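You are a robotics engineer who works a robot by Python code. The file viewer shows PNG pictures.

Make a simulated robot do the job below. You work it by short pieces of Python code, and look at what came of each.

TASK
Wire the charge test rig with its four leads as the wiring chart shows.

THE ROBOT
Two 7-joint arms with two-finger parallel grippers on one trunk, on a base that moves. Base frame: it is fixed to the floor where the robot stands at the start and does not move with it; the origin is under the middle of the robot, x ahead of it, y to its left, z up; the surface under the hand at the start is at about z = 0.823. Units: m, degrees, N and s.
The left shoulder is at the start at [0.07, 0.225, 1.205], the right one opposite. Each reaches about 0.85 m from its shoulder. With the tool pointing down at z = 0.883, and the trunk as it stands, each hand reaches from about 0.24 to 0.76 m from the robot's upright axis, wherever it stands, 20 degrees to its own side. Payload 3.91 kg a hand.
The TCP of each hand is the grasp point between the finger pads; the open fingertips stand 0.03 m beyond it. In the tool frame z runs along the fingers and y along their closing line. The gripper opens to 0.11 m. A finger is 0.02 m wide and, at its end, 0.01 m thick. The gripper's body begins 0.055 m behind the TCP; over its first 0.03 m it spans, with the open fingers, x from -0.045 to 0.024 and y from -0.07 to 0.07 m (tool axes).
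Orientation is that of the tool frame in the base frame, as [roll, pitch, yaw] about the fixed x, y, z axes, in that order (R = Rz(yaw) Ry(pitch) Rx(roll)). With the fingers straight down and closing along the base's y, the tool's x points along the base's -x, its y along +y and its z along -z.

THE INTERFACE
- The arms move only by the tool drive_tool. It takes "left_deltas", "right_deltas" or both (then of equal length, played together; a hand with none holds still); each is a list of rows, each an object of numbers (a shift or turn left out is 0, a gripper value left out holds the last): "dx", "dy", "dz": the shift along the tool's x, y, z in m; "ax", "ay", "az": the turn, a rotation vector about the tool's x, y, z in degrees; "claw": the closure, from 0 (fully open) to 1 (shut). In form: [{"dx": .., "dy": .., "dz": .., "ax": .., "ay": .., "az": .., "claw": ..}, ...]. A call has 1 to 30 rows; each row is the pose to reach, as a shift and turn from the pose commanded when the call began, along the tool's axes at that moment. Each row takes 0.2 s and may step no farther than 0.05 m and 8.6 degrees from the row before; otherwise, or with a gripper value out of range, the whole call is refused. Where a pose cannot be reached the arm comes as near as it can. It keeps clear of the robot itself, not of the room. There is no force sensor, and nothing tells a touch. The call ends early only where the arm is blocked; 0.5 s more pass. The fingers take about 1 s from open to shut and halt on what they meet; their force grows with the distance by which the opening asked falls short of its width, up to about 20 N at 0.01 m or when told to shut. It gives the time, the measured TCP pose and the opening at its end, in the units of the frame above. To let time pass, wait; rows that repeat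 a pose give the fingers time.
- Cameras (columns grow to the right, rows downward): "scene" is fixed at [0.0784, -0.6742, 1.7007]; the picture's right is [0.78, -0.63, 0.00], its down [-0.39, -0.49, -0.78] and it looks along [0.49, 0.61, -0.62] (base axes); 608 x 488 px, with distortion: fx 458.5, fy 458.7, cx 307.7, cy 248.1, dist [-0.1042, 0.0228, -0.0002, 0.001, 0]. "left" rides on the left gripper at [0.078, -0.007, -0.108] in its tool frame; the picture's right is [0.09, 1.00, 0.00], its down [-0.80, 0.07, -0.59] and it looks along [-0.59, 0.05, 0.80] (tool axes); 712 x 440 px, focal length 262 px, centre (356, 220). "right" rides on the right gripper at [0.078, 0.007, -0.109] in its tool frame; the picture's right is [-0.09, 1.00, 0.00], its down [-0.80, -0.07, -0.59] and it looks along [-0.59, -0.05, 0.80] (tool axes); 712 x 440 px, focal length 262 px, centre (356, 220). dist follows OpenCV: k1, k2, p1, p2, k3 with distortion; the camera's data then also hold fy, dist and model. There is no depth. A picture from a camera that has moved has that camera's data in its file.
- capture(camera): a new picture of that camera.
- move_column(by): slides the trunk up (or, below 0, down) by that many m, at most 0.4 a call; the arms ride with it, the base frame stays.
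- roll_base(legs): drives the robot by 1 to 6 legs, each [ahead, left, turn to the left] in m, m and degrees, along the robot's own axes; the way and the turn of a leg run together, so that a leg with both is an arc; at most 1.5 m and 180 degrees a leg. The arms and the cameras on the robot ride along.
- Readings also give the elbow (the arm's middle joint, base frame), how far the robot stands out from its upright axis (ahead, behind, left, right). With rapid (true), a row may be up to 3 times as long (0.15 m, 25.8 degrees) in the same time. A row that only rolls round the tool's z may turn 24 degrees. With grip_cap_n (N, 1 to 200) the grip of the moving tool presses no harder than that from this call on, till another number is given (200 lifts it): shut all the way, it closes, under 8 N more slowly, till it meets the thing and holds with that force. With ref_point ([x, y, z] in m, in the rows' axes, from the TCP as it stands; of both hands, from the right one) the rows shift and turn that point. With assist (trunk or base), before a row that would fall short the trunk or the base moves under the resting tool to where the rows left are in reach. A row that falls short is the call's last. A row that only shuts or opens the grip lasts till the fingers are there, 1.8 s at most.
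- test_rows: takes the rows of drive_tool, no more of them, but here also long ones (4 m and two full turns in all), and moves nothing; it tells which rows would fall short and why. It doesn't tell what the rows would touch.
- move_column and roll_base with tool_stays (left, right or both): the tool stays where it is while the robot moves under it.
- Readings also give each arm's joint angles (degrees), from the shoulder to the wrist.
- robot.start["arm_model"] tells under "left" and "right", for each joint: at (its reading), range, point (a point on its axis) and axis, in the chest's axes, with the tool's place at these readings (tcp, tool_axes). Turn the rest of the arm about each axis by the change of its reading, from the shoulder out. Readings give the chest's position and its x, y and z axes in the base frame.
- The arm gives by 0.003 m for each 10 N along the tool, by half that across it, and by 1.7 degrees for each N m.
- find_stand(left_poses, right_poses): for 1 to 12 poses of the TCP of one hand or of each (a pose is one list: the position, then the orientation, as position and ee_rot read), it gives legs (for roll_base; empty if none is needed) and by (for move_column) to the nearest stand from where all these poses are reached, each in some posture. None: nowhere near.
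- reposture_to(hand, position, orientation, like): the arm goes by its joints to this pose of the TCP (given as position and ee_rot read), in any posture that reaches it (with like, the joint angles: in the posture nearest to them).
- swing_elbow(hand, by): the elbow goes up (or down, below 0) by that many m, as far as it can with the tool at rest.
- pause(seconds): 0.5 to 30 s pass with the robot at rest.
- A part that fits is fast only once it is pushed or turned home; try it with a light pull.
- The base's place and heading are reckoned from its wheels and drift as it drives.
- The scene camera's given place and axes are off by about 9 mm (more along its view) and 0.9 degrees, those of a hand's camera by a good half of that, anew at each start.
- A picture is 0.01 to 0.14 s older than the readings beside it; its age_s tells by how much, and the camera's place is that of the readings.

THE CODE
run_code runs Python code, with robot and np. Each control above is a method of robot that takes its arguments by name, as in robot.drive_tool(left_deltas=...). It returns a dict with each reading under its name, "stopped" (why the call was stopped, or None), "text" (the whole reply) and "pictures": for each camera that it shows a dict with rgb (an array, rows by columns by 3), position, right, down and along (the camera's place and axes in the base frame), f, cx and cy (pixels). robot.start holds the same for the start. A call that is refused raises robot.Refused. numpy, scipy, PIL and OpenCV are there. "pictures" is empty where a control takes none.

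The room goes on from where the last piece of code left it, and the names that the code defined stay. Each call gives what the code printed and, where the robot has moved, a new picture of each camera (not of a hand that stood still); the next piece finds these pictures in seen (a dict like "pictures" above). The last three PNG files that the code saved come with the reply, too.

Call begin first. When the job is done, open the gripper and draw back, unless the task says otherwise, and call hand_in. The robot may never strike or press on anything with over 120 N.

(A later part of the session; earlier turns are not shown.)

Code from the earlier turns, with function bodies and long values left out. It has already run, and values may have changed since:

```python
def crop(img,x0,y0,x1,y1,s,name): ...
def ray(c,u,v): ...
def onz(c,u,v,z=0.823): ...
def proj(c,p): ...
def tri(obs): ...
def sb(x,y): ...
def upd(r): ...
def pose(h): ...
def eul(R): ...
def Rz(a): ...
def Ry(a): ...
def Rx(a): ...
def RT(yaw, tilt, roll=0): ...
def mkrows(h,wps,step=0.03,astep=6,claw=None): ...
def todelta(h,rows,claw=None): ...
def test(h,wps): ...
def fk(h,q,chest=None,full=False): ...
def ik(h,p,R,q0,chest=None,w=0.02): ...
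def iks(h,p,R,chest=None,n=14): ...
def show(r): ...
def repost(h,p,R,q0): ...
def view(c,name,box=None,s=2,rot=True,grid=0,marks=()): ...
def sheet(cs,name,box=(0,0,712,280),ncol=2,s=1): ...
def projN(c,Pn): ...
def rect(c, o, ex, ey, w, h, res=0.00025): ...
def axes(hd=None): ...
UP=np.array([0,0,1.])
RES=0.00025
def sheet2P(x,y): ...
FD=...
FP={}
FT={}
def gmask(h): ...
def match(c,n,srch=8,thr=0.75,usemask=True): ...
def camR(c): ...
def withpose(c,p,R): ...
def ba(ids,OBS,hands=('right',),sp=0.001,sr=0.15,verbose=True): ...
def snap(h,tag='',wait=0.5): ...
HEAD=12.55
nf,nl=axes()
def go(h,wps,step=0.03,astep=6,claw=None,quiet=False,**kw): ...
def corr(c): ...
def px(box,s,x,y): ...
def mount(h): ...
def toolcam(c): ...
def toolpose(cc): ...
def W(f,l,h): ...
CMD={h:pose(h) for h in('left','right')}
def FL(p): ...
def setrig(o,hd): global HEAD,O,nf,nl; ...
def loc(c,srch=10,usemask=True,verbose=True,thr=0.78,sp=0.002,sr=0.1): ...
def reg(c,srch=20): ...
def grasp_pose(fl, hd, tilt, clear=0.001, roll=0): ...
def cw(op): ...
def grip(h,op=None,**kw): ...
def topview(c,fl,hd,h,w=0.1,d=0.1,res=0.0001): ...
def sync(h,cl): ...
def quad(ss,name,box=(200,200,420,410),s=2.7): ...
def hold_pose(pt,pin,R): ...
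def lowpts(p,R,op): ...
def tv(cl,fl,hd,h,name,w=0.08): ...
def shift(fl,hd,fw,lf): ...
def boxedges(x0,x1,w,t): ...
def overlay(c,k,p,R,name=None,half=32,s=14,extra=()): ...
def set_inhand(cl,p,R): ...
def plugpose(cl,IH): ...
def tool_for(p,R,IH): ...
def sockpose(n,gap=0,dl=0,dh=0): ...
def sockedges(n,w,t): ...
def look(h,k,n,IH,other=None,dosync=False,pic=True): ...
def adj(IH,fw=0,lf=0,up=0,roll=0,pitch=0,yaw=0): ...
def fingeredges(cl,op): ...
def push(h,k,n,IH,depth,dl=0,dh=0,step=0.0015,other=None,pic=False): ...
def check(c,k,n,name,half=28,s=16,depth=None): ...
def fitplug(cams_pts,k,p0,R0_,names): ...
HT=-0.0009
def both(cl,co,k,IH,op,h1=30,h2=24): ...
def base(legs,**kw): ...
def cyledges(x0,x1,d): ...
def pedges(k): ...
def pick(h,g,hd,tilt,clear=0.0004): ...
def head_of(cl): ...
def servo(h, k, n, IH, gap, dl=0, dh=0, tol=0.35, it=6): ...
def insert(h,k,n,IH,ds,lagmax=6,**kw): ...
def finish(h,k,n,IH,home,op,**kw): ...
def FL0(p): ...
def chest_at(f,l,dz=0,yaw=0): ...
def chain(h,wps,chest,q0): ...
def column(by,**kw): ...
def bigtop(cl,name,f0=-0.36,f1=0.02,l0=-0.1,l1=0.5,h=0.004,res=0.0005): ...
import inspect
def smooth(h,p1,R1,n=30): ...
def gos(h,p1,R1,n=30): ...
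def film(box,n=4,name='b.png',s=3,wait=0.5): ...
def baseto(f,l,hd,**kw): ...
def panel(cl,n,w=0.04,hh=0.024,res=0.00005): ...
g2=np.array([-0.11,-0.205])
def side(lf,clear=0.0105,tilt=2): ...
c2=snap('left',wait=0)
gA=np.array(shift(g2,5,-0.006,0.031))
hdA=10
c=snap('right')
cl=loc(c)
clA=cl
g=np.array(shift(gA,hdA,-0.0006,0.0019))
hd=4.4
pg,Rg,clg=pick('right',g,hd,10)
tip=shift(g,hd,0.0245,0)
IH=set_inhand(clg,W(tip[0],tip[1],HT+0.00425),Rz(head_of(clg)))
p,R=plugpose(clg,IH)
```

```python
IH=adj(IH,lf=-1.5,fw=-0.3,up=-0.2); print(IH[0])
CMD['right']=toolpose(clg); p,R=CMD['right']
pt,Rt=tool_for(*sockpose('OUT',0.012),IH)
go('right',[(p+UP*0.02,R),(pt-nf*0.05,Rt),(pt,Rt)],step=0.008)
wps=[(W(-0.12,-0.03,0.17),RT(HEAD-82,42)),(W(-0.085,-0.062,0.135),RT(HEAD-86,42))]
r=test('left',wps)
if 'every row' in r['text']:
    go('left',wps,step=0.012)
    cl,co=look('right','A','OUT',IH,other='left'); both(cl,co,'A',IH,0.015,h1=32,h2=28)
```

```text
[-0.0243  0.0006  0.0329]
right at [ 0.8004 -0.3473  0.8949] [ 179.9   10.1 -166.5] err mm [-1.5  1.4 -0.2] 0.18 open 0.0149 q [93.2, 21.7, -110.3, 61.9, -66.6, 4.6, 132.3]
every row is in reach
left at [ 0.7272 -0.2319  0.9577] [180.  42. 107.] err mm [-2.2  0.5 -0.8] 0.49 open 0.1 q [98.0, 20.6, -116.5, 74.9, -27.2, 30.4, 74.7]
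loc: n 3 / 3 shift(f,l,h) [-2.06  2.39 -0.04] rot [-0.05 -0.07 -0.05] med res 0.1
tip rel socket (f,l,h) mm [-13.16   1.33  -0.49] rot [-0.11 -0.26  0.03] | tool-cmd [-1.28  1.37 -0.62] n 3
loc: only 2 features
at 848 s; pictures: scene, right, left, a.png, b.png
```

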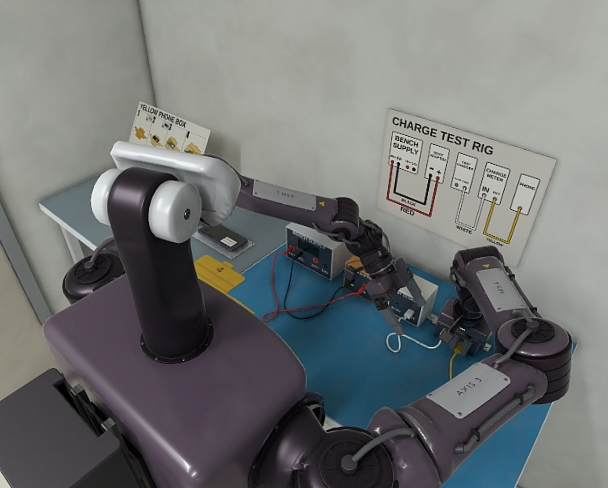

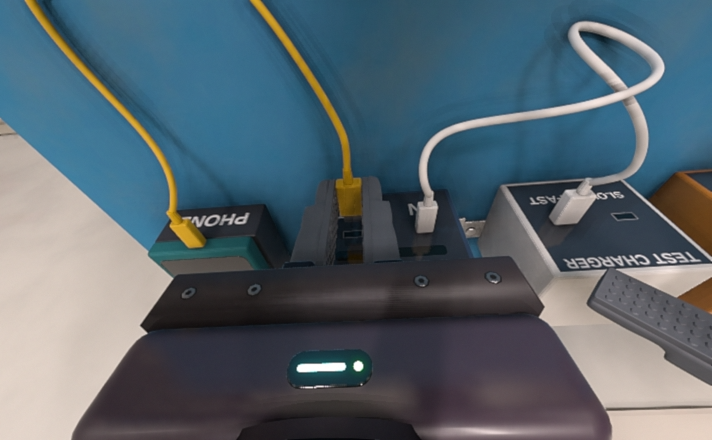

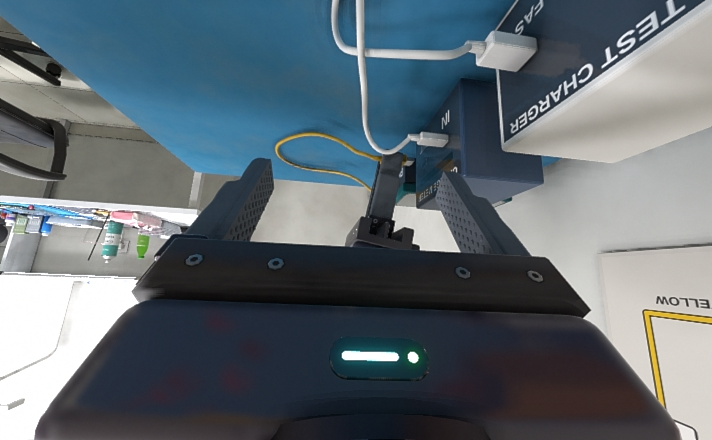

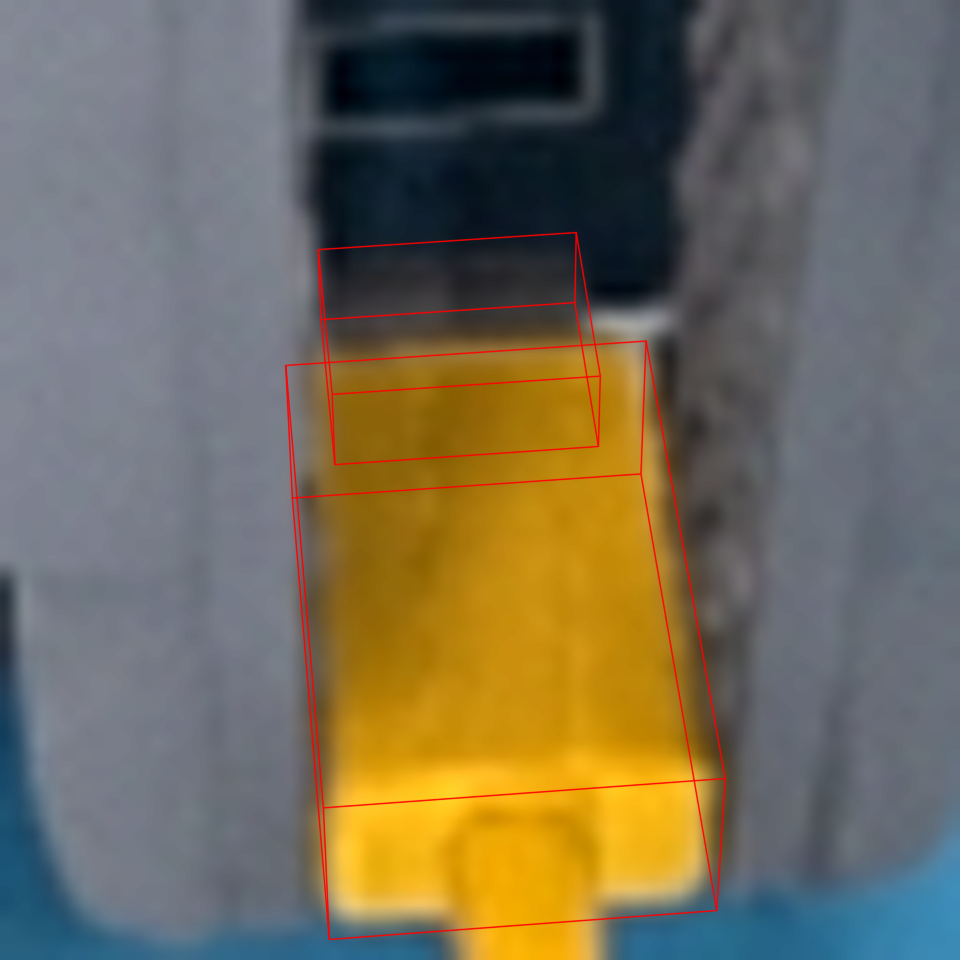

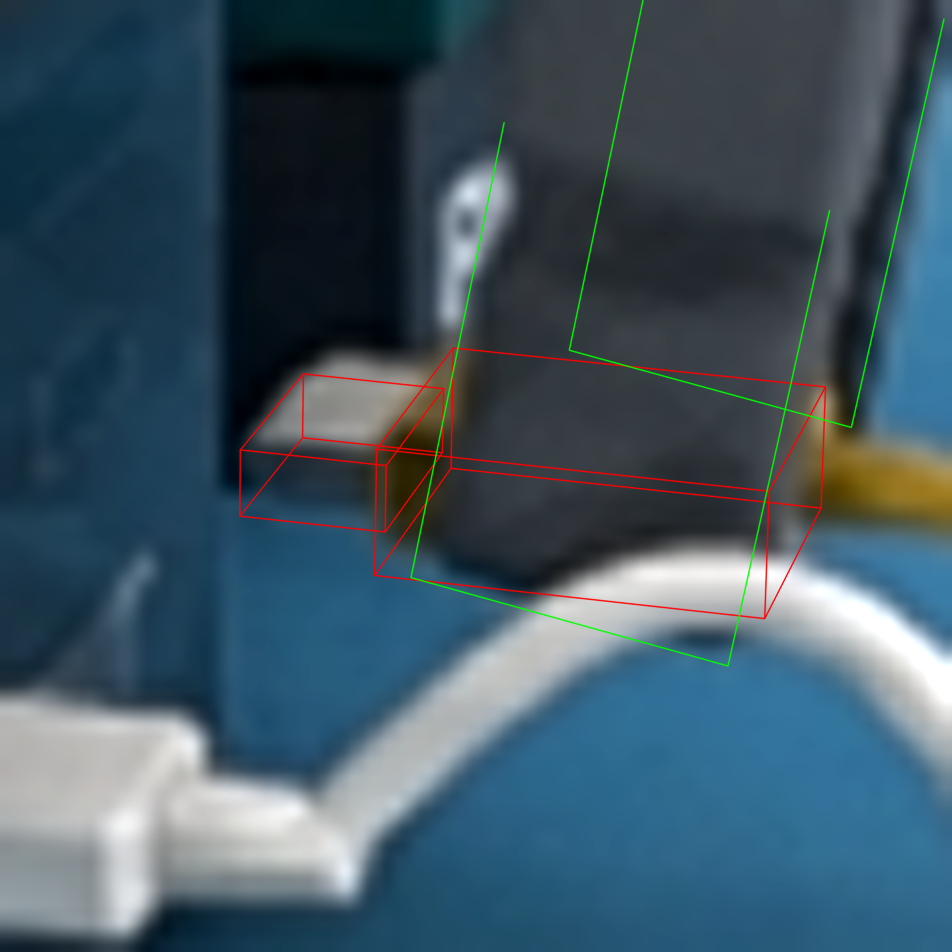

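```python
go('left',[(W(-0.115,-0.055,0.13),RT(HEAD-70,42))],step=0.012,quiet=True)
cl=servo('right','A','OUT',IH,0.006)
cl,co=look('right','A','OUT',IH,other='left')
```

```text
tip rel socket (f,l,h) mm [-13.48   1.53  -0.44] rot [-0.1  -0.28  0.06] | tool-cmd [-1.62  1.55 -0.59] n 3
tip rel socket (f,l,h) mm [-4.87 -0.42  0.08] rot [-0.01 -0.28  0.01] | tool-cmd [ 1.   -0.41 -0.07] n 0
tip rel socket (f,l,h) mm [-5.64 -2.12  0.  ] rot [-0.06  0.59 -0.05] | tool-cmd [ 0.65 -2.07  0.31] n 0
tip rel socket (f,l,h) mm [-6.07 -0.91 -0.91] rot [-0.08 -0.05  0.05] | tool-cmd [-0.1  -0.89 -0.94] n 0
tip rel socket (f,l,h) mm [-6.03 -0.81 -0.9 ] rot [-0.08 -0.06  0.04] | tool-cmd [-0.06 -0.8  -0.93] n 0
tip rel socket (f,l,h) mm [-5.19  1.35  1.4 ] rot [-0.09 -0.06  0.01] | tool-cmd [0.78 1.39 1.37] n 0
loc: only 2 features
tip rel socket (f,l,h) mm [-5.19  1.36  1.4 ] rot [-0.09 -0.05  0.02] | tool-cmd [0.39 0.71 0.68] n 0
loc: n 6 / 6 shift(f,l,h) [-1.02  0.92 -1.39] rot [-0.02 -0.06 -0.05] med res 0.05
at 856 s; pictures: scene, right, left, a.png, b.png
```

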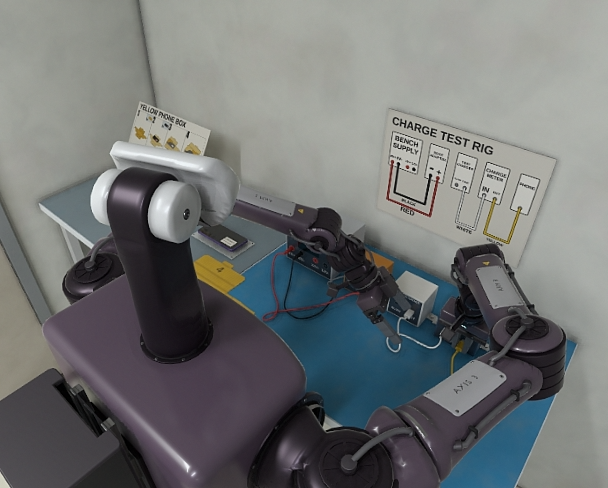

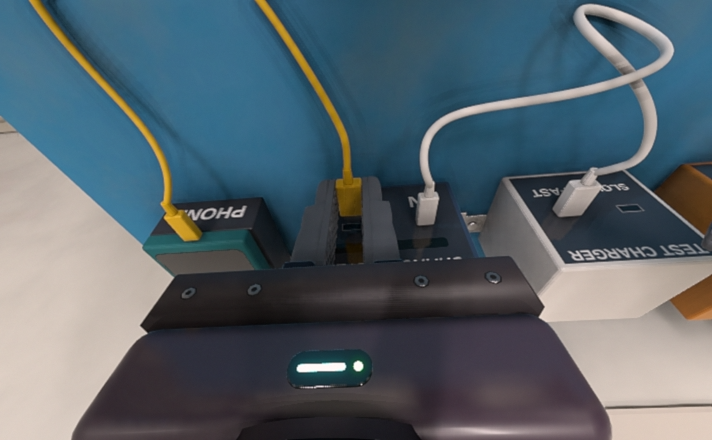

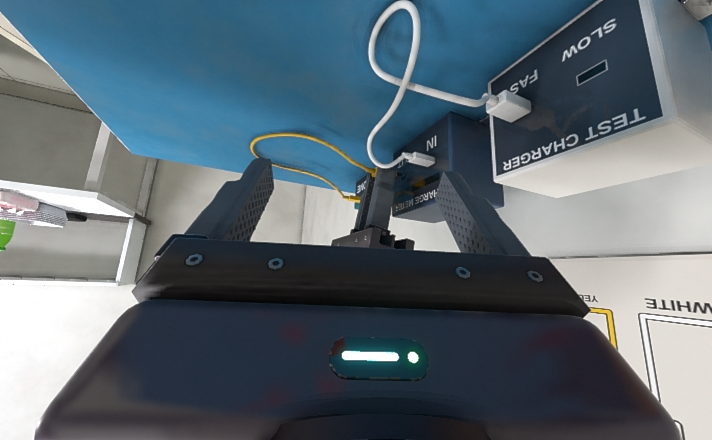

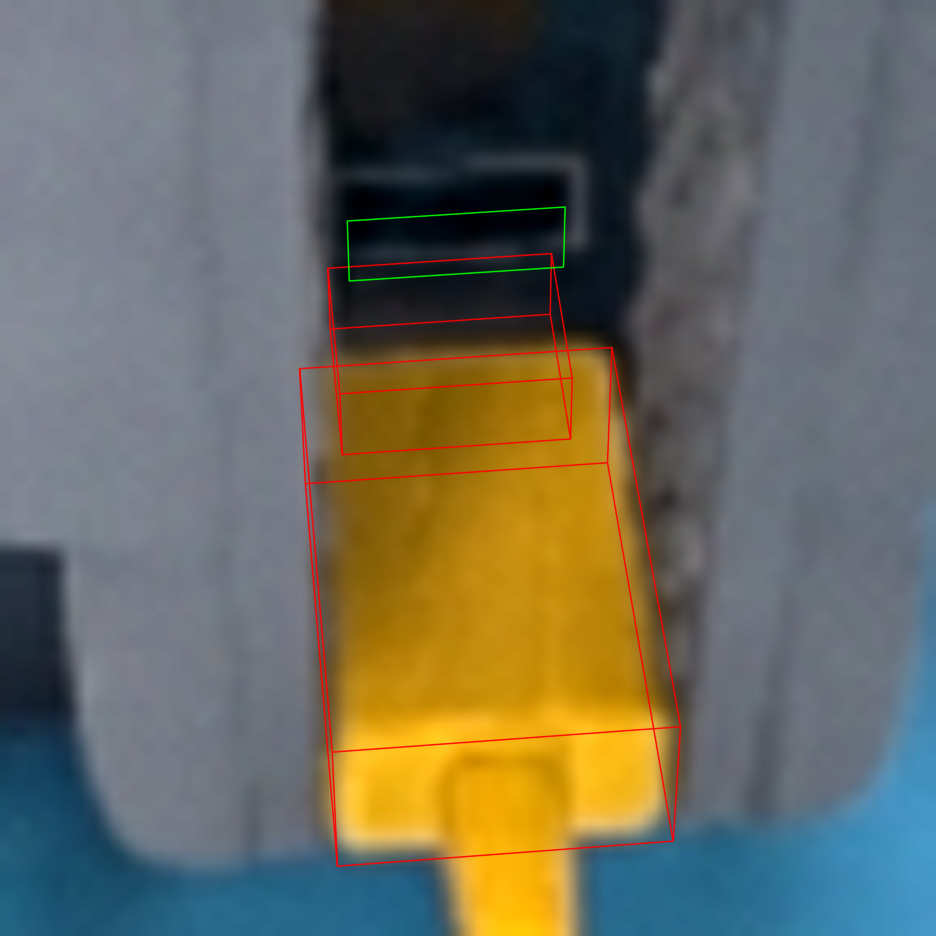

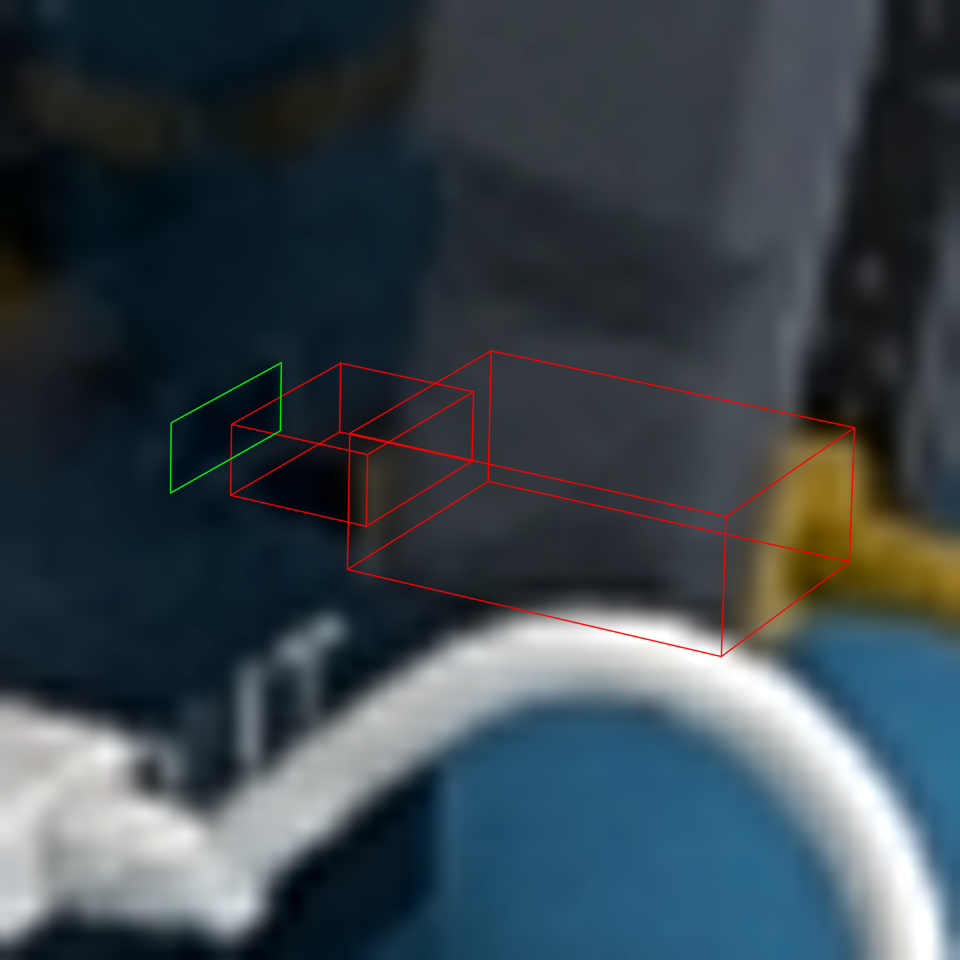

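```python
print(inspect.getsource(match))
for n in FD: print(n,FD[n] if not isinstance(FD[n],np.ndarray) else FD[n].shape,np.round(FL(FP[n]),4))
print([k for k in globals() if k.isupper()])
c=snap('right'); cc=corr(c)
for n in FD:
    m=match(cc,n,10,0.3,False)
    if m is not None: print(n,m[0]-projN(cc,FP[n]),m[1:])
```

```text
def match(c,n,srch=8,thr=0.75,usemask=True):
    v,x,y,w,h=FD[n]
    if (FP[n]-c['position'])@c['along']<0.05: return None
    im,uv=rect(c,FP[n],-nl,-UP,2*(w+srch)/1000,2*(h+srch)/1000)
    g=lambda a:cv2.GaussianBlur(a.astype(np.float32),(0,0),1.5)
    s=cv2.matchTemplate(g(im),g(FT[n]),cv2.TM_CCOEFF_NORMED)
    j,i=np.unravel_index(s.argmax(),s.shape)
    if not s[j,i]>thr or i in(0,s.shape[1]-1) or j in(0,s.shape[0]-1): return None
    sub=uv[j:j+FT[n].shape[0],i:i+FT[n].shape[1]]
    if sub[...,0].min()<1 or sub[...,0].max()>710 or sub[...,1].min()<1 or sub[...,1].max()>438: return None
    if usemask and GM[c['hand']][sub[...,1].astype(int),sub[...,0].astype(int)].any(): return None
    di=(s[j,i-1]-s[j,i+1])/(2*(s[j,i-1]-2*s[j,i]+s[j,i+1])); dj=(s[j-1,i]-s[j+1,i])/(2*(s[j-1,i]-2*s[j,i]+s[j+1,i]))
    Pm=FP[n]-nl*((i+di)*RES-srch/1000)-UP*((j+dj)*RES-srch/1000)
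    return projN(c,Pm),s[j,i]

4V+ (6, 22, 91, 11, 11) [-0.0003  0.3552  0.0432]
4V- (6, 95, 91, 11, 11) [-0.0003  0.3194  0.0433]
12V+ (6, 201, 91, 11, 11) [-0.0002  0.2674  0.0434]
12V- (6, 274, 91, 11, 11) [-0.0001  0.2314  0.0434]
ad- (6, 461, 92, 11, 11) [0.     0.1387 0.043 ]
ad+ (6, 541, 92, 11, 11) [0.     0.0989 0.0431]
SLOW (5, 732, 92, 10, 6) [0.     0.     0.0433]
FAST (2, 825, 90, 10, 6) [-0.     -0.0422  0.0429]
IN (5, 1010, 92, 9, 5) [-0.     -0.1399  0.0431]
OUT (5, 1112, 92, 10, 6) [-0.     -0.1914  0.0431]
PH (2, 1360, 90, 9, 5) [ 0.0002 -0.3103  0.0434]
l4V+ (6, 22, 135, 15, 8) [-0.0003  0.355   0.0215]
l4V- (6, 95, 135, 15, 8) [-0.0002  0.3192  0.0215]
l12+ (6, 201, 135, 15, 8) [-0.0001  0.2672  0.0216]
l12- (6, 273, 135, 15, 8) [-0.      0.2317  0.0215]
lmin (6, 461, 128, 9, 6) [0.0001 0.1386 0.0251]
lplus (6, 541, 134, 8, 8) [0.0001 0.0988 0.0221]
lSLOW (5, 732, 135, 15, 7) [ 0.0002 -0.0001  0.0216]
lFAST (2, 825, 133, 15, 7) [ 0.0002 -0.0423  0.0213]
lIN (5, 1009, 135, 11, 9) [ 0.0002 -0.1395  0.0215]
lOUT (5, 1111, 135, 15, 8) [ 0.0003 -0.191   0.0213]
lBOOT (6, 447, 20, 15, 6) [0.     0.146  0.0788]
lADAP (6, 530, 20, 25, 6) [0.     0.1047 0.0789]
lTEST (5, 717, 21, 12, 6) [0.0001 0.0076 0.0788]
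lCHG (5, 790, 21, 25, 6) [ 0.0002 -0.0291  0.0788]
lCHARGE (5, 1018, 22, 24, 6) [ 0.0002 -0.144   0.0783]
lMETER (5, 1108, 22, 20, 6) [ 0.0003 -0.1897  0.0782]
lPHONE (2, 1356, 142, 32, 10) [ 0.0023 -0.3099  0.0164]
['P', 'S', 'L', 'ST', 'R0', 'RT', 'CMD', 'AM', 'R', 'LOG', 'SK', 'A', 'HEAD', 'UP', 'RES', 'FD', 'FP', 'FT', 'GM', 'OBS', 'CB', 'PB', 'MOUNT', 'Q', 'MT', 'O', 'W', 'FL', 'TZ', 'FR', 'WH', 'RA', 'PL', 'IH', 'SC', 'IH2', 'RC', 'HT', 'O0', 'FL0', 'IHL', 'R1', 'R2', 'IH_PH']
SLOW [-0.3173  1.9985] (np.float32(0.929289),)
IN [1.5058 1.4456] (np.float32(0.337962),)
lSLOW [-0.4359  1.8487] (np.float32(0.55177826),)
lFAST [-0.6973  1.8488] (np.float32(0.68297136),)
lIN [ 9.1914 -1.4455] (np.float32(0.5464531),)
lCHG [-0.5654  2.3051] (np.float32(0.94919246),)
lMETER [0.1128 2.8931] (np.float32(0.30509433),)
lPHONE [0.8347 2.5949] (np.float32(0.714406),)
at 856 s; pictures: scene
```

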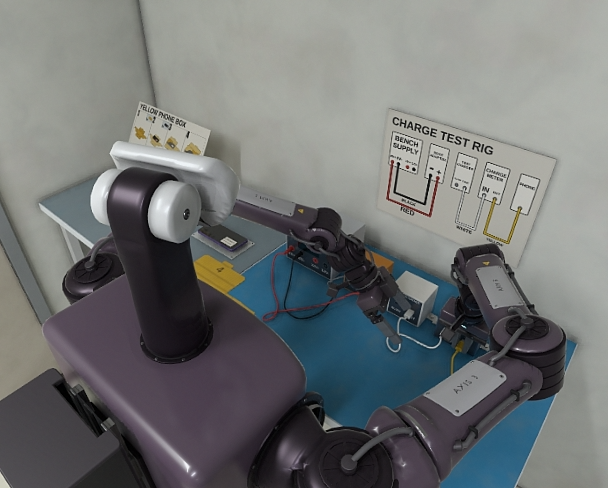

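```python
def subf(new,n,dl,w):
    v,x,y,w0,h0=FD[n]; T=FT[n]; cx=(T.shape[1]-1)//2-int(round(dl/1000/RES)); k=int(round(w/1000/RES))
    assert cx-k>=0 and cx+k<T.shape[1]
    FT[new]=T[:,cx-k:cx+k+1].copy(); FD[new]=(v,x,y,w,h0); FP[new]=FP[n]+nl*dl/1000
subf('lPH','lPHONE',18,14); subf('lST','lFAST',-7,8); subf('lSL','lSLOW',7,8); subf('lEST','lTEST',-3,9)
cl,co=look('right','A','OUT',IH,other='left')
cc=corr(c)
for n in FD:
    m=match(cl,n,10,0.78,False)
    if m is not None: print(n,m[0]-projN(cl,FP[n]),m[1:])
```

```text
loc: n 6 / 6 shift(f,l,h) [-1.89  0.4  -0.82] rot [ 0.02 -0.03 -0.19] med res 0.08
tip rel socket (f,l,h) mm [-7.04  1.36  0.67] rot [-0.08 -0.09 -0.17] | tool-cmd [-1.48  0.79 -0.07] n 6
loc: n 8 / 8 shift(f,l,h) [-1.03  0.95 -1.45] rot [-0.02 -0.08 -0.06] med res 0.04
SLOW [0.1355 0.0021] (np.float32(0.9307967),)
lCHG [0.0414 0.0209] (np.float32(0.9498981),)
lPH [0.0182 0.0507] (np.float32(0.95490396),)
lST [-0.1352 -0.0451] (np.float32(0.96082526),)
lSL [ 0.0056 -0.0148] (np.float32(0.96040595),)
lEST [-0.0715  0.0488] (np.float32(0.95214635),)
at 857 s; pictures: scene, a.png, b.png
```

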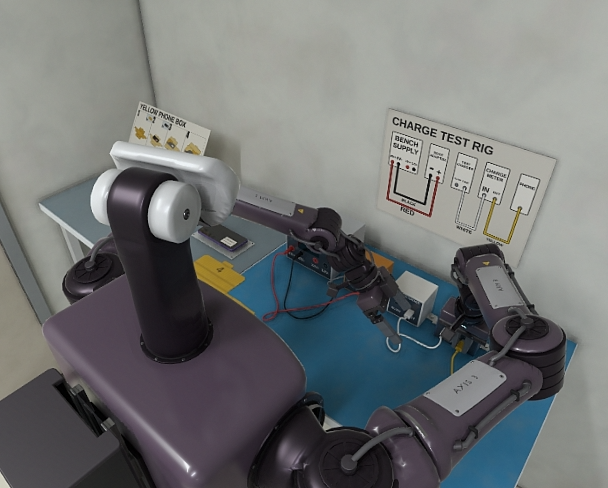

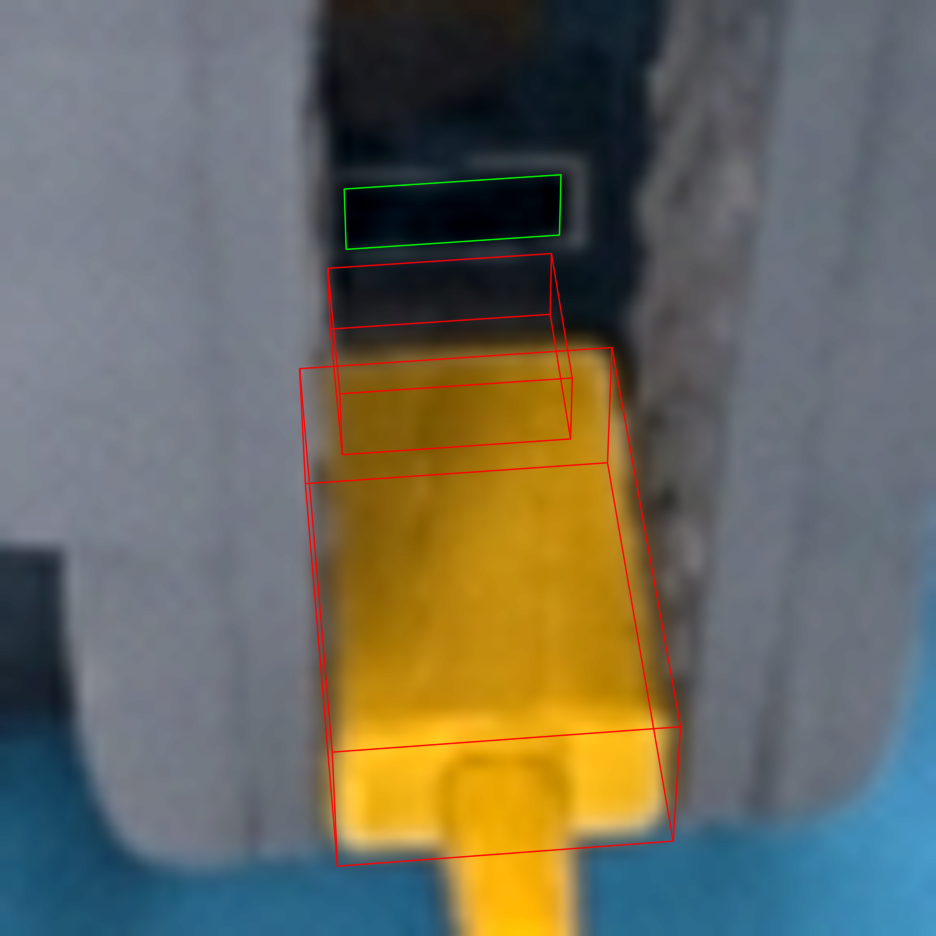

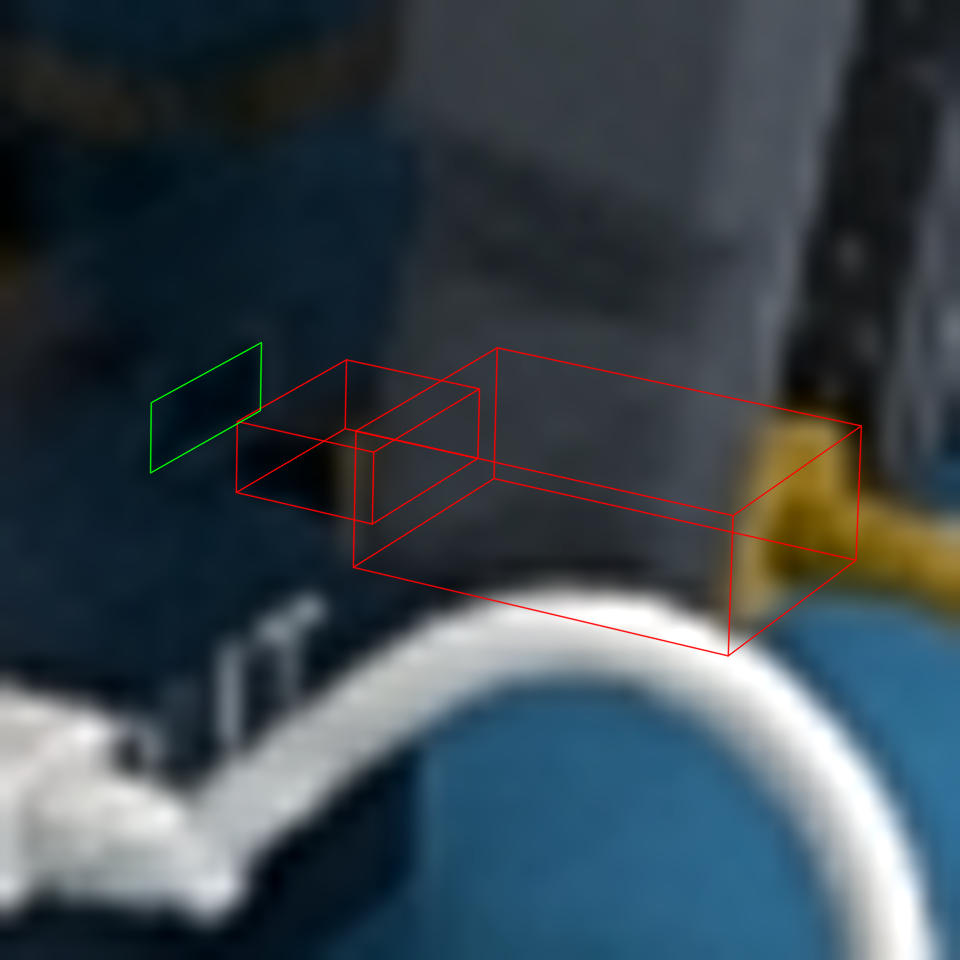

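```python
IH=adj(IH,up=0.1,pitch=1.8,fw=0.2)
cl=servo('right','A','OUT',IH,0.003)
cl,co=look('right','A','OUT',IH,other='left')
```

```text
tip rel socket (f,l,h) mm [-6.84  1.34  0.76] rot [-0.08  1.71 -0.17] | tool-cmd [-1.47  0.78 -0.08] n 6
tip rel socket (f,l,h) mm [-2.98  0.19  0.04] rot [ 0.07  0.35 -0.21] | tool-cmd [0.18 0.27 0.23] n 5
loc: n 5 / 5 shift(f,l,h) [-1.25  1.46 -0.88] rot [ 0.   -0.02 -0.2 ] med res 0.09
tip rel socket (f,l,h) mm [-3.    0.27  0.09] rot [ 0.06  0.35 -0.21] | tool-cmd [0.07 0.22 0.16] n 5
loc: n 8 / 8 shift(f,l,h) [-1.03  0.9  -1.45] rot [-0.02 -0.08 -0.05] med res 0.04
at 859 s; pictures: scene, right, a.png, b.png
```

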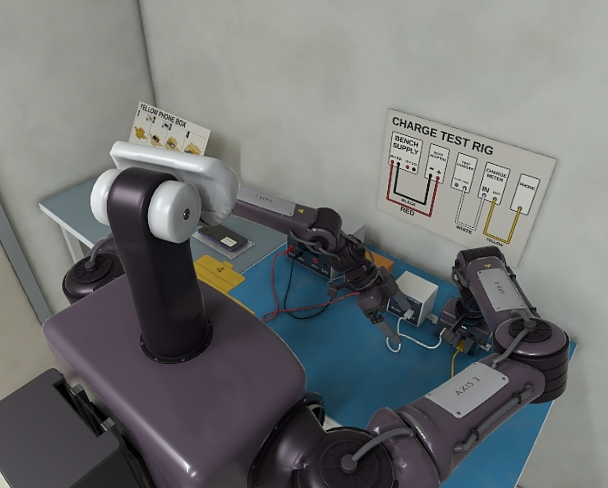

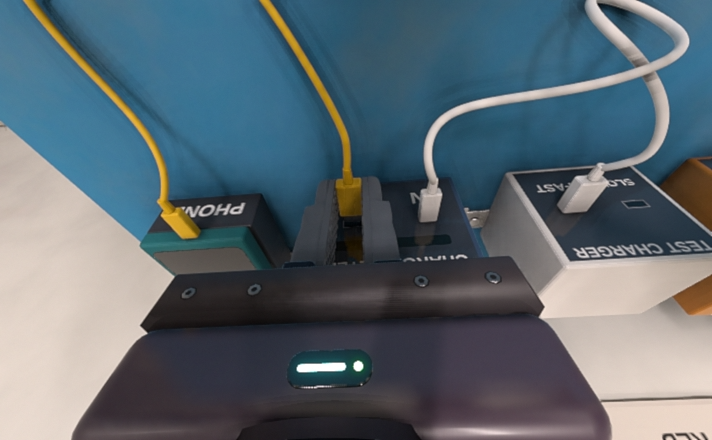

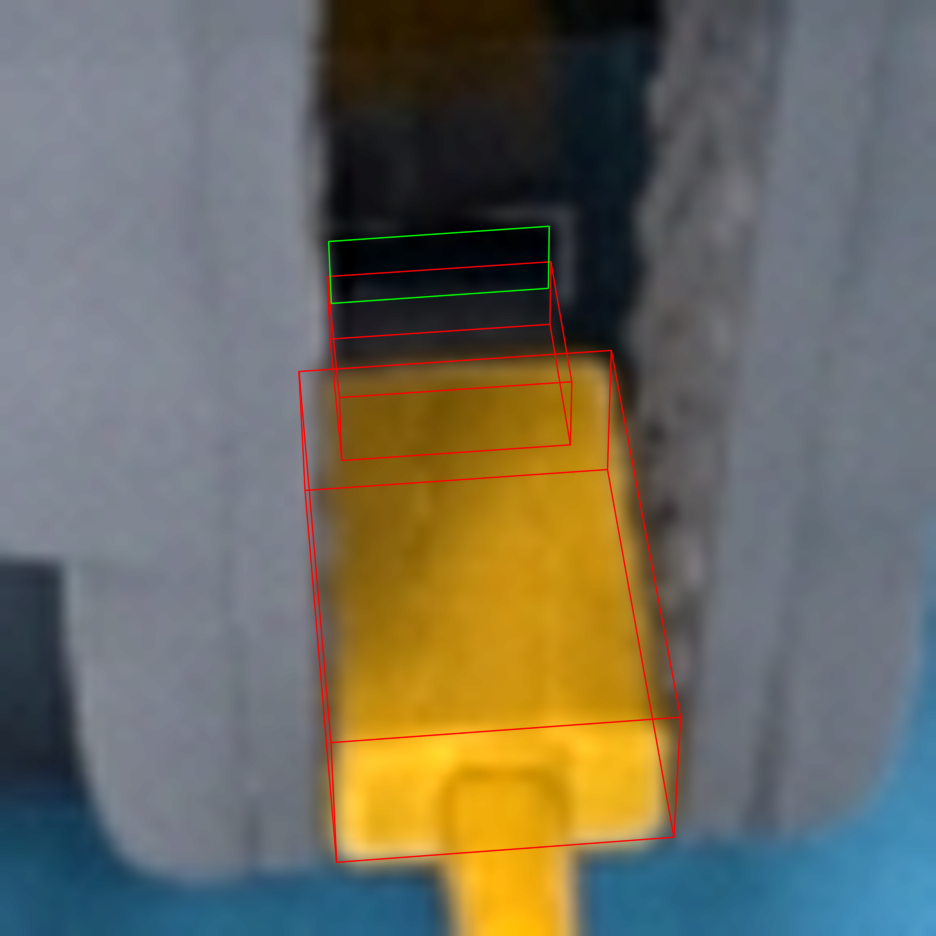

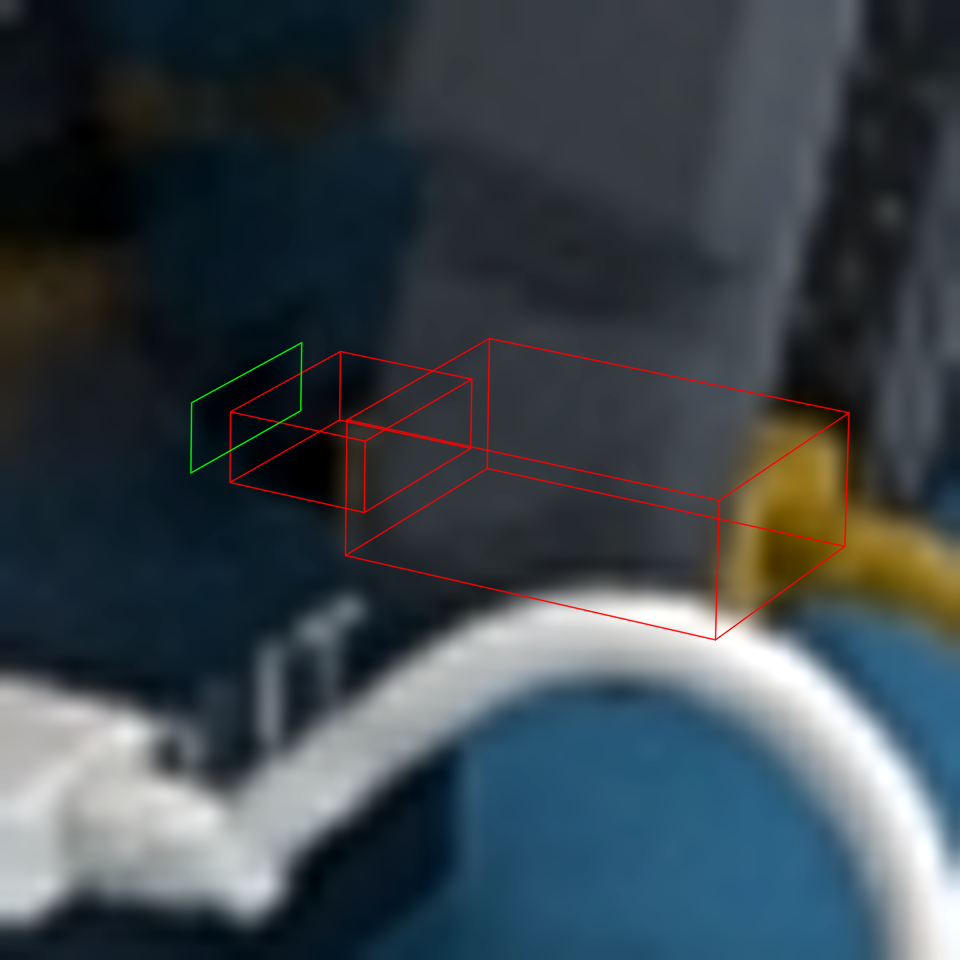

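```python
cl=insert('right','A','OUT',IH,[0,2,4,6,8,10,12,14])
cl,co=look('right','A','OUT',IH,other='left')
```

```text
cmd depth 0.0: tip rel socket (f,l,h) mm [ 0.01  0.84 -0.34] rot [ 0.09  0.19 -0.15] | tool-cmd [ 0.1   0.88 -0.24] n 5
cmd depth 2.0: tip rel socket (f,l,h) mm [ 1.31  0.26 -0.29] rot [ 0.05  0.36 -0.21] | tool-cmd [-0.53  0.35 -0.1 ] n 5
cmd depth 4.0: tip rel socket (f,l,h) mm [ 2.61  0.23 -0.25] rot [-0.02  0.61 -0.25] | tool-cmd [-1.11  0.37  0.08] n 5
cmd depth 6.0: tip rel socket (f,l,h) mm [ 3.59  0.04 -0.24] rot [-0.09  0.7  -0.29] | tool-cmd [-2.07  0.24  0.14] n 5
cmd depth 8.0: tip rel socket (f,l,h) mm [ 4.14  0.01 -0.32] rot [-0.07  0.7  -0.24] | tool-cmd [-3.53  0.17  0.05] n 5
cmd depth 10.0: tip rel socket (f,l,h) mm [ 5.09  0.03 -0.29] rot [-0.09  1.05 -0.2 ] | tool-cmd [-4.41  0.18  0.27] n 6
cmd depth 12.0: tip rel socket (f,l,h) mm [ 8.91  0.01 -0.17] rot [-0.16  0.88 -0.3 ] | tool-cmd [-2.67  0.24  0.3 ] n 5
cmd depth 14.0: tip rel socket (f,l,h) mm [ 9.11  0.04 -0.22] rot [-0.17  1.12 -0.25] | tool-cmd [-4.36  0.25  0.38] n 5
loc: n 5 / 5 shift(f,l,h) [-1.54  1.99 -0.06] rot [-0.04  0.02 -0.13] med res 0.02
tip rel socket (f,l,h) mm [ 9.11  0.04 -0.22] rot [-0.17  1.14 -0.25] | tool-cmd [-4.34  0.26  0.38] n 5
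loc: n 9 / 9 shift(f,l,h) [-1.24  0.36 -0.25] rot [ 0.02 -0.02 -0.18] med res 0.05
at 868 s; pictures: scene, right, a.png, b.png
```

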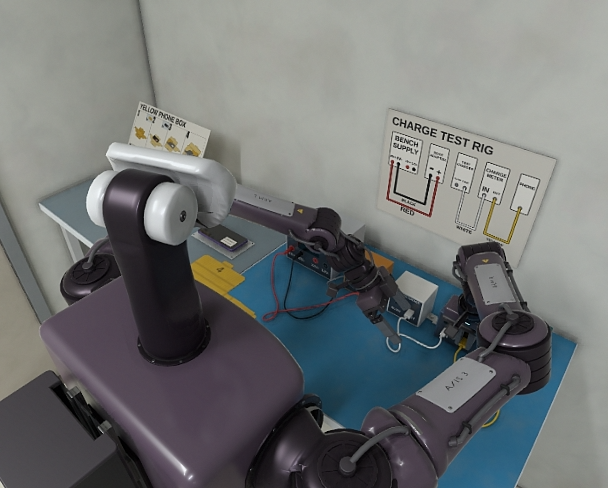

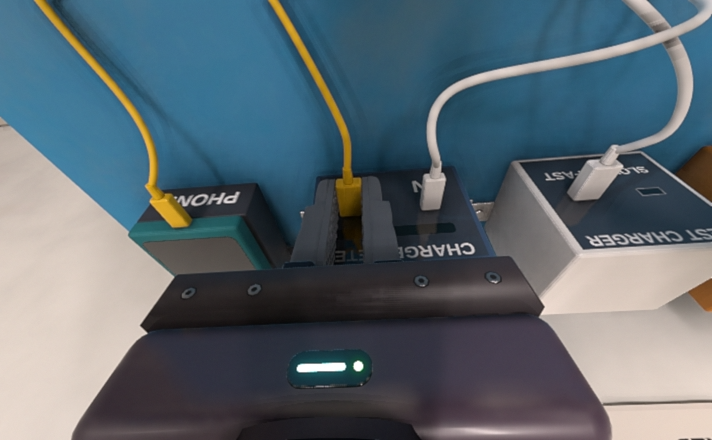

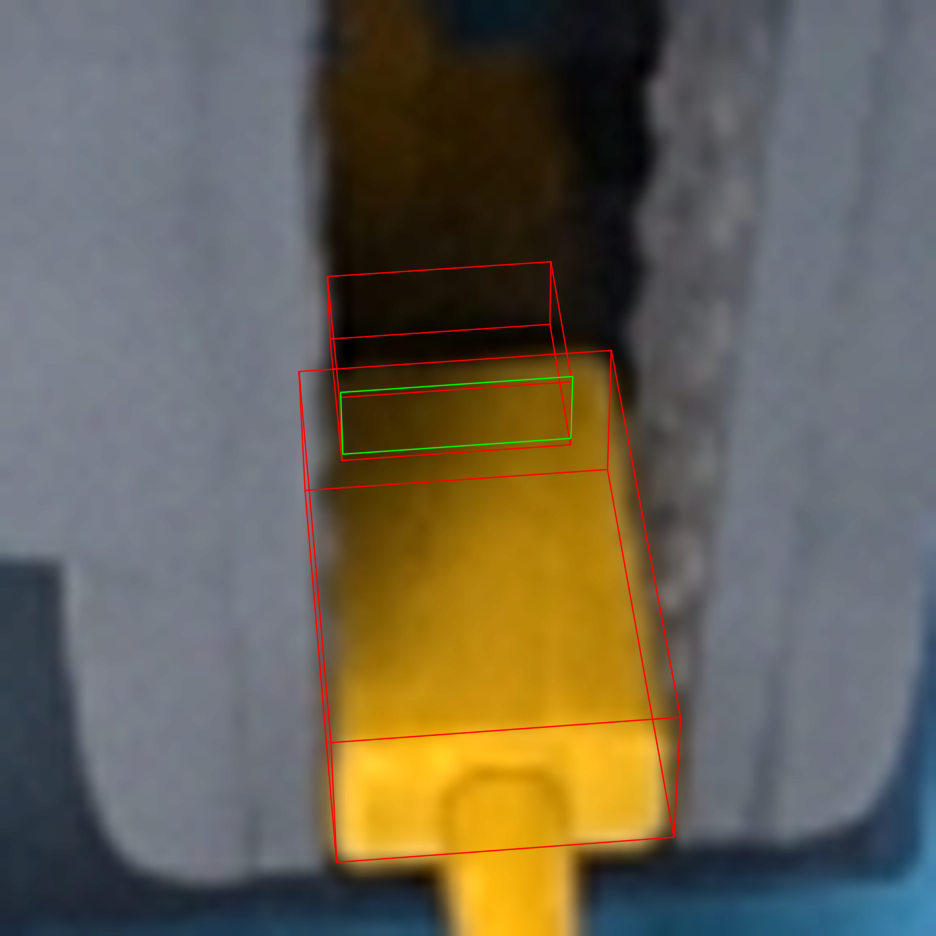

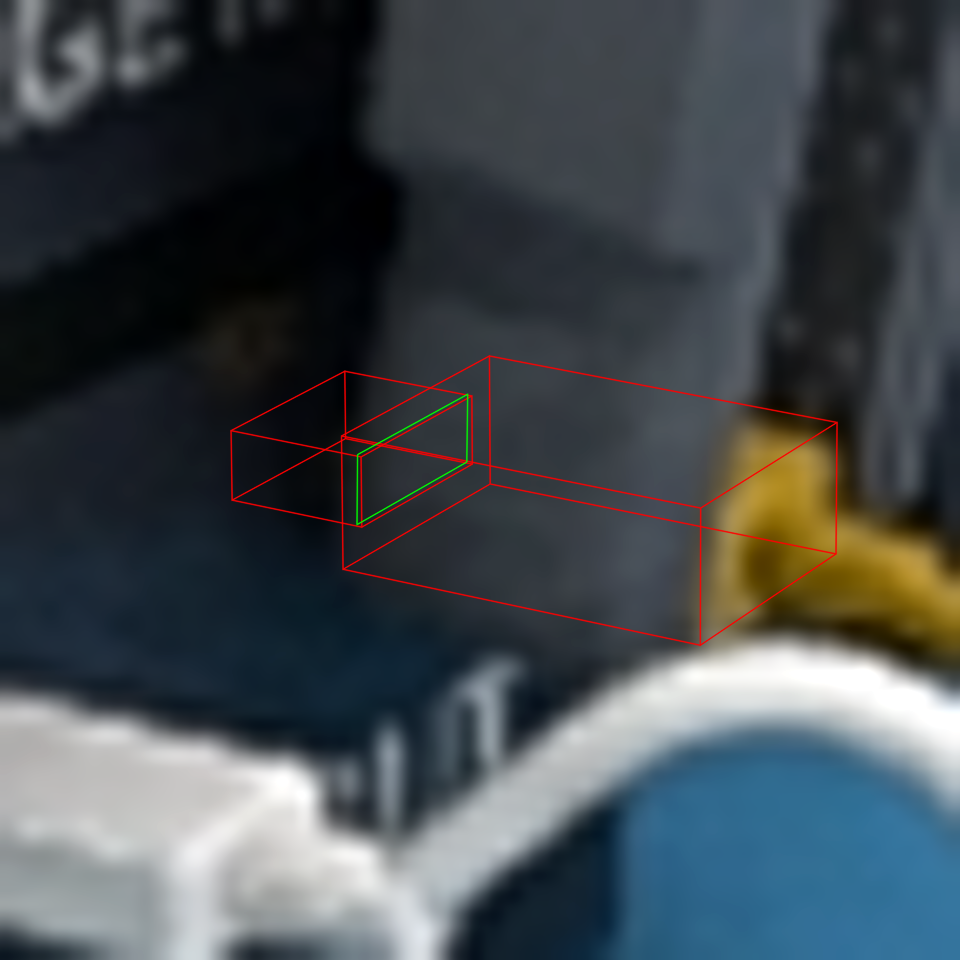

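```python
finish('right','A','OUT',IH,9.0,0.028,dh=-0.0002)
c=snap('right'); check(c,'A','OUT','a.png'); c2=snap('left',wait=0); check(c2,'A','OUT','b.png',half=28,s=17); view(c,'c.png')
```

```text
cmd depth 16.5: tip rel socket (f,l,h) mm [ 9.18  0.05 -0.24] rot [-0.16  1.4  -0.19] | tool-cmd [-6.65  0.22  0.7 ] n 5
cmd depth 9.3: tip rel socket (f,l,h) mm [ 9.16  0.04 -0.16] rot [-0.09  0.44 -0.26] | tool-cmd [0.07 0.21 0.28] n 6
cmd depth 7.5: tip rel socket (f,l,h) mm [ 9.09  0.02 -0.14] rot [ 0.01  0.17 -0.25] | tool-cmd [1.67 0.15 0.15] n 6
cmd depth 14.5: tip rel socket (f,l,h) mm [ 9.11  0.03 -0.21] rot [-0.09  0.99 -0.24] | tool-cmd [-4.92  0.2   0.51] n 6
cmd depth 9.5: tip rel socket (f,l,h) mm [ 9.11  0.02 -0.18] rot [-0.07  0.41 -0.23] | tool-cmd [-0.19  0.17  0.24] n 6
right opening 0.028 None
right at [ 0.8133 -0.3459  0.9633] [ 179.5   11.7 -166.5] err mm [ 1.3  0.3 -0.6] 0.39 open 0.028 q [99.4, 22.3, -108.6, 62.3, -71.1, 7.1, 131.6]
loc: n 9 / 9 shift(f,l,h) [-0.58  1.36 -0.89] rot [-0.1  -0.04 -0.15] med res 0.09
loc: n 11 / 11 shift(f,l,h) [-0.33  0.13 -1.01] rot [ 0.01  0.03 -0.08] med res 0.05
at 879 s; pictures: scene, right, a.png, b.png, c.png
```

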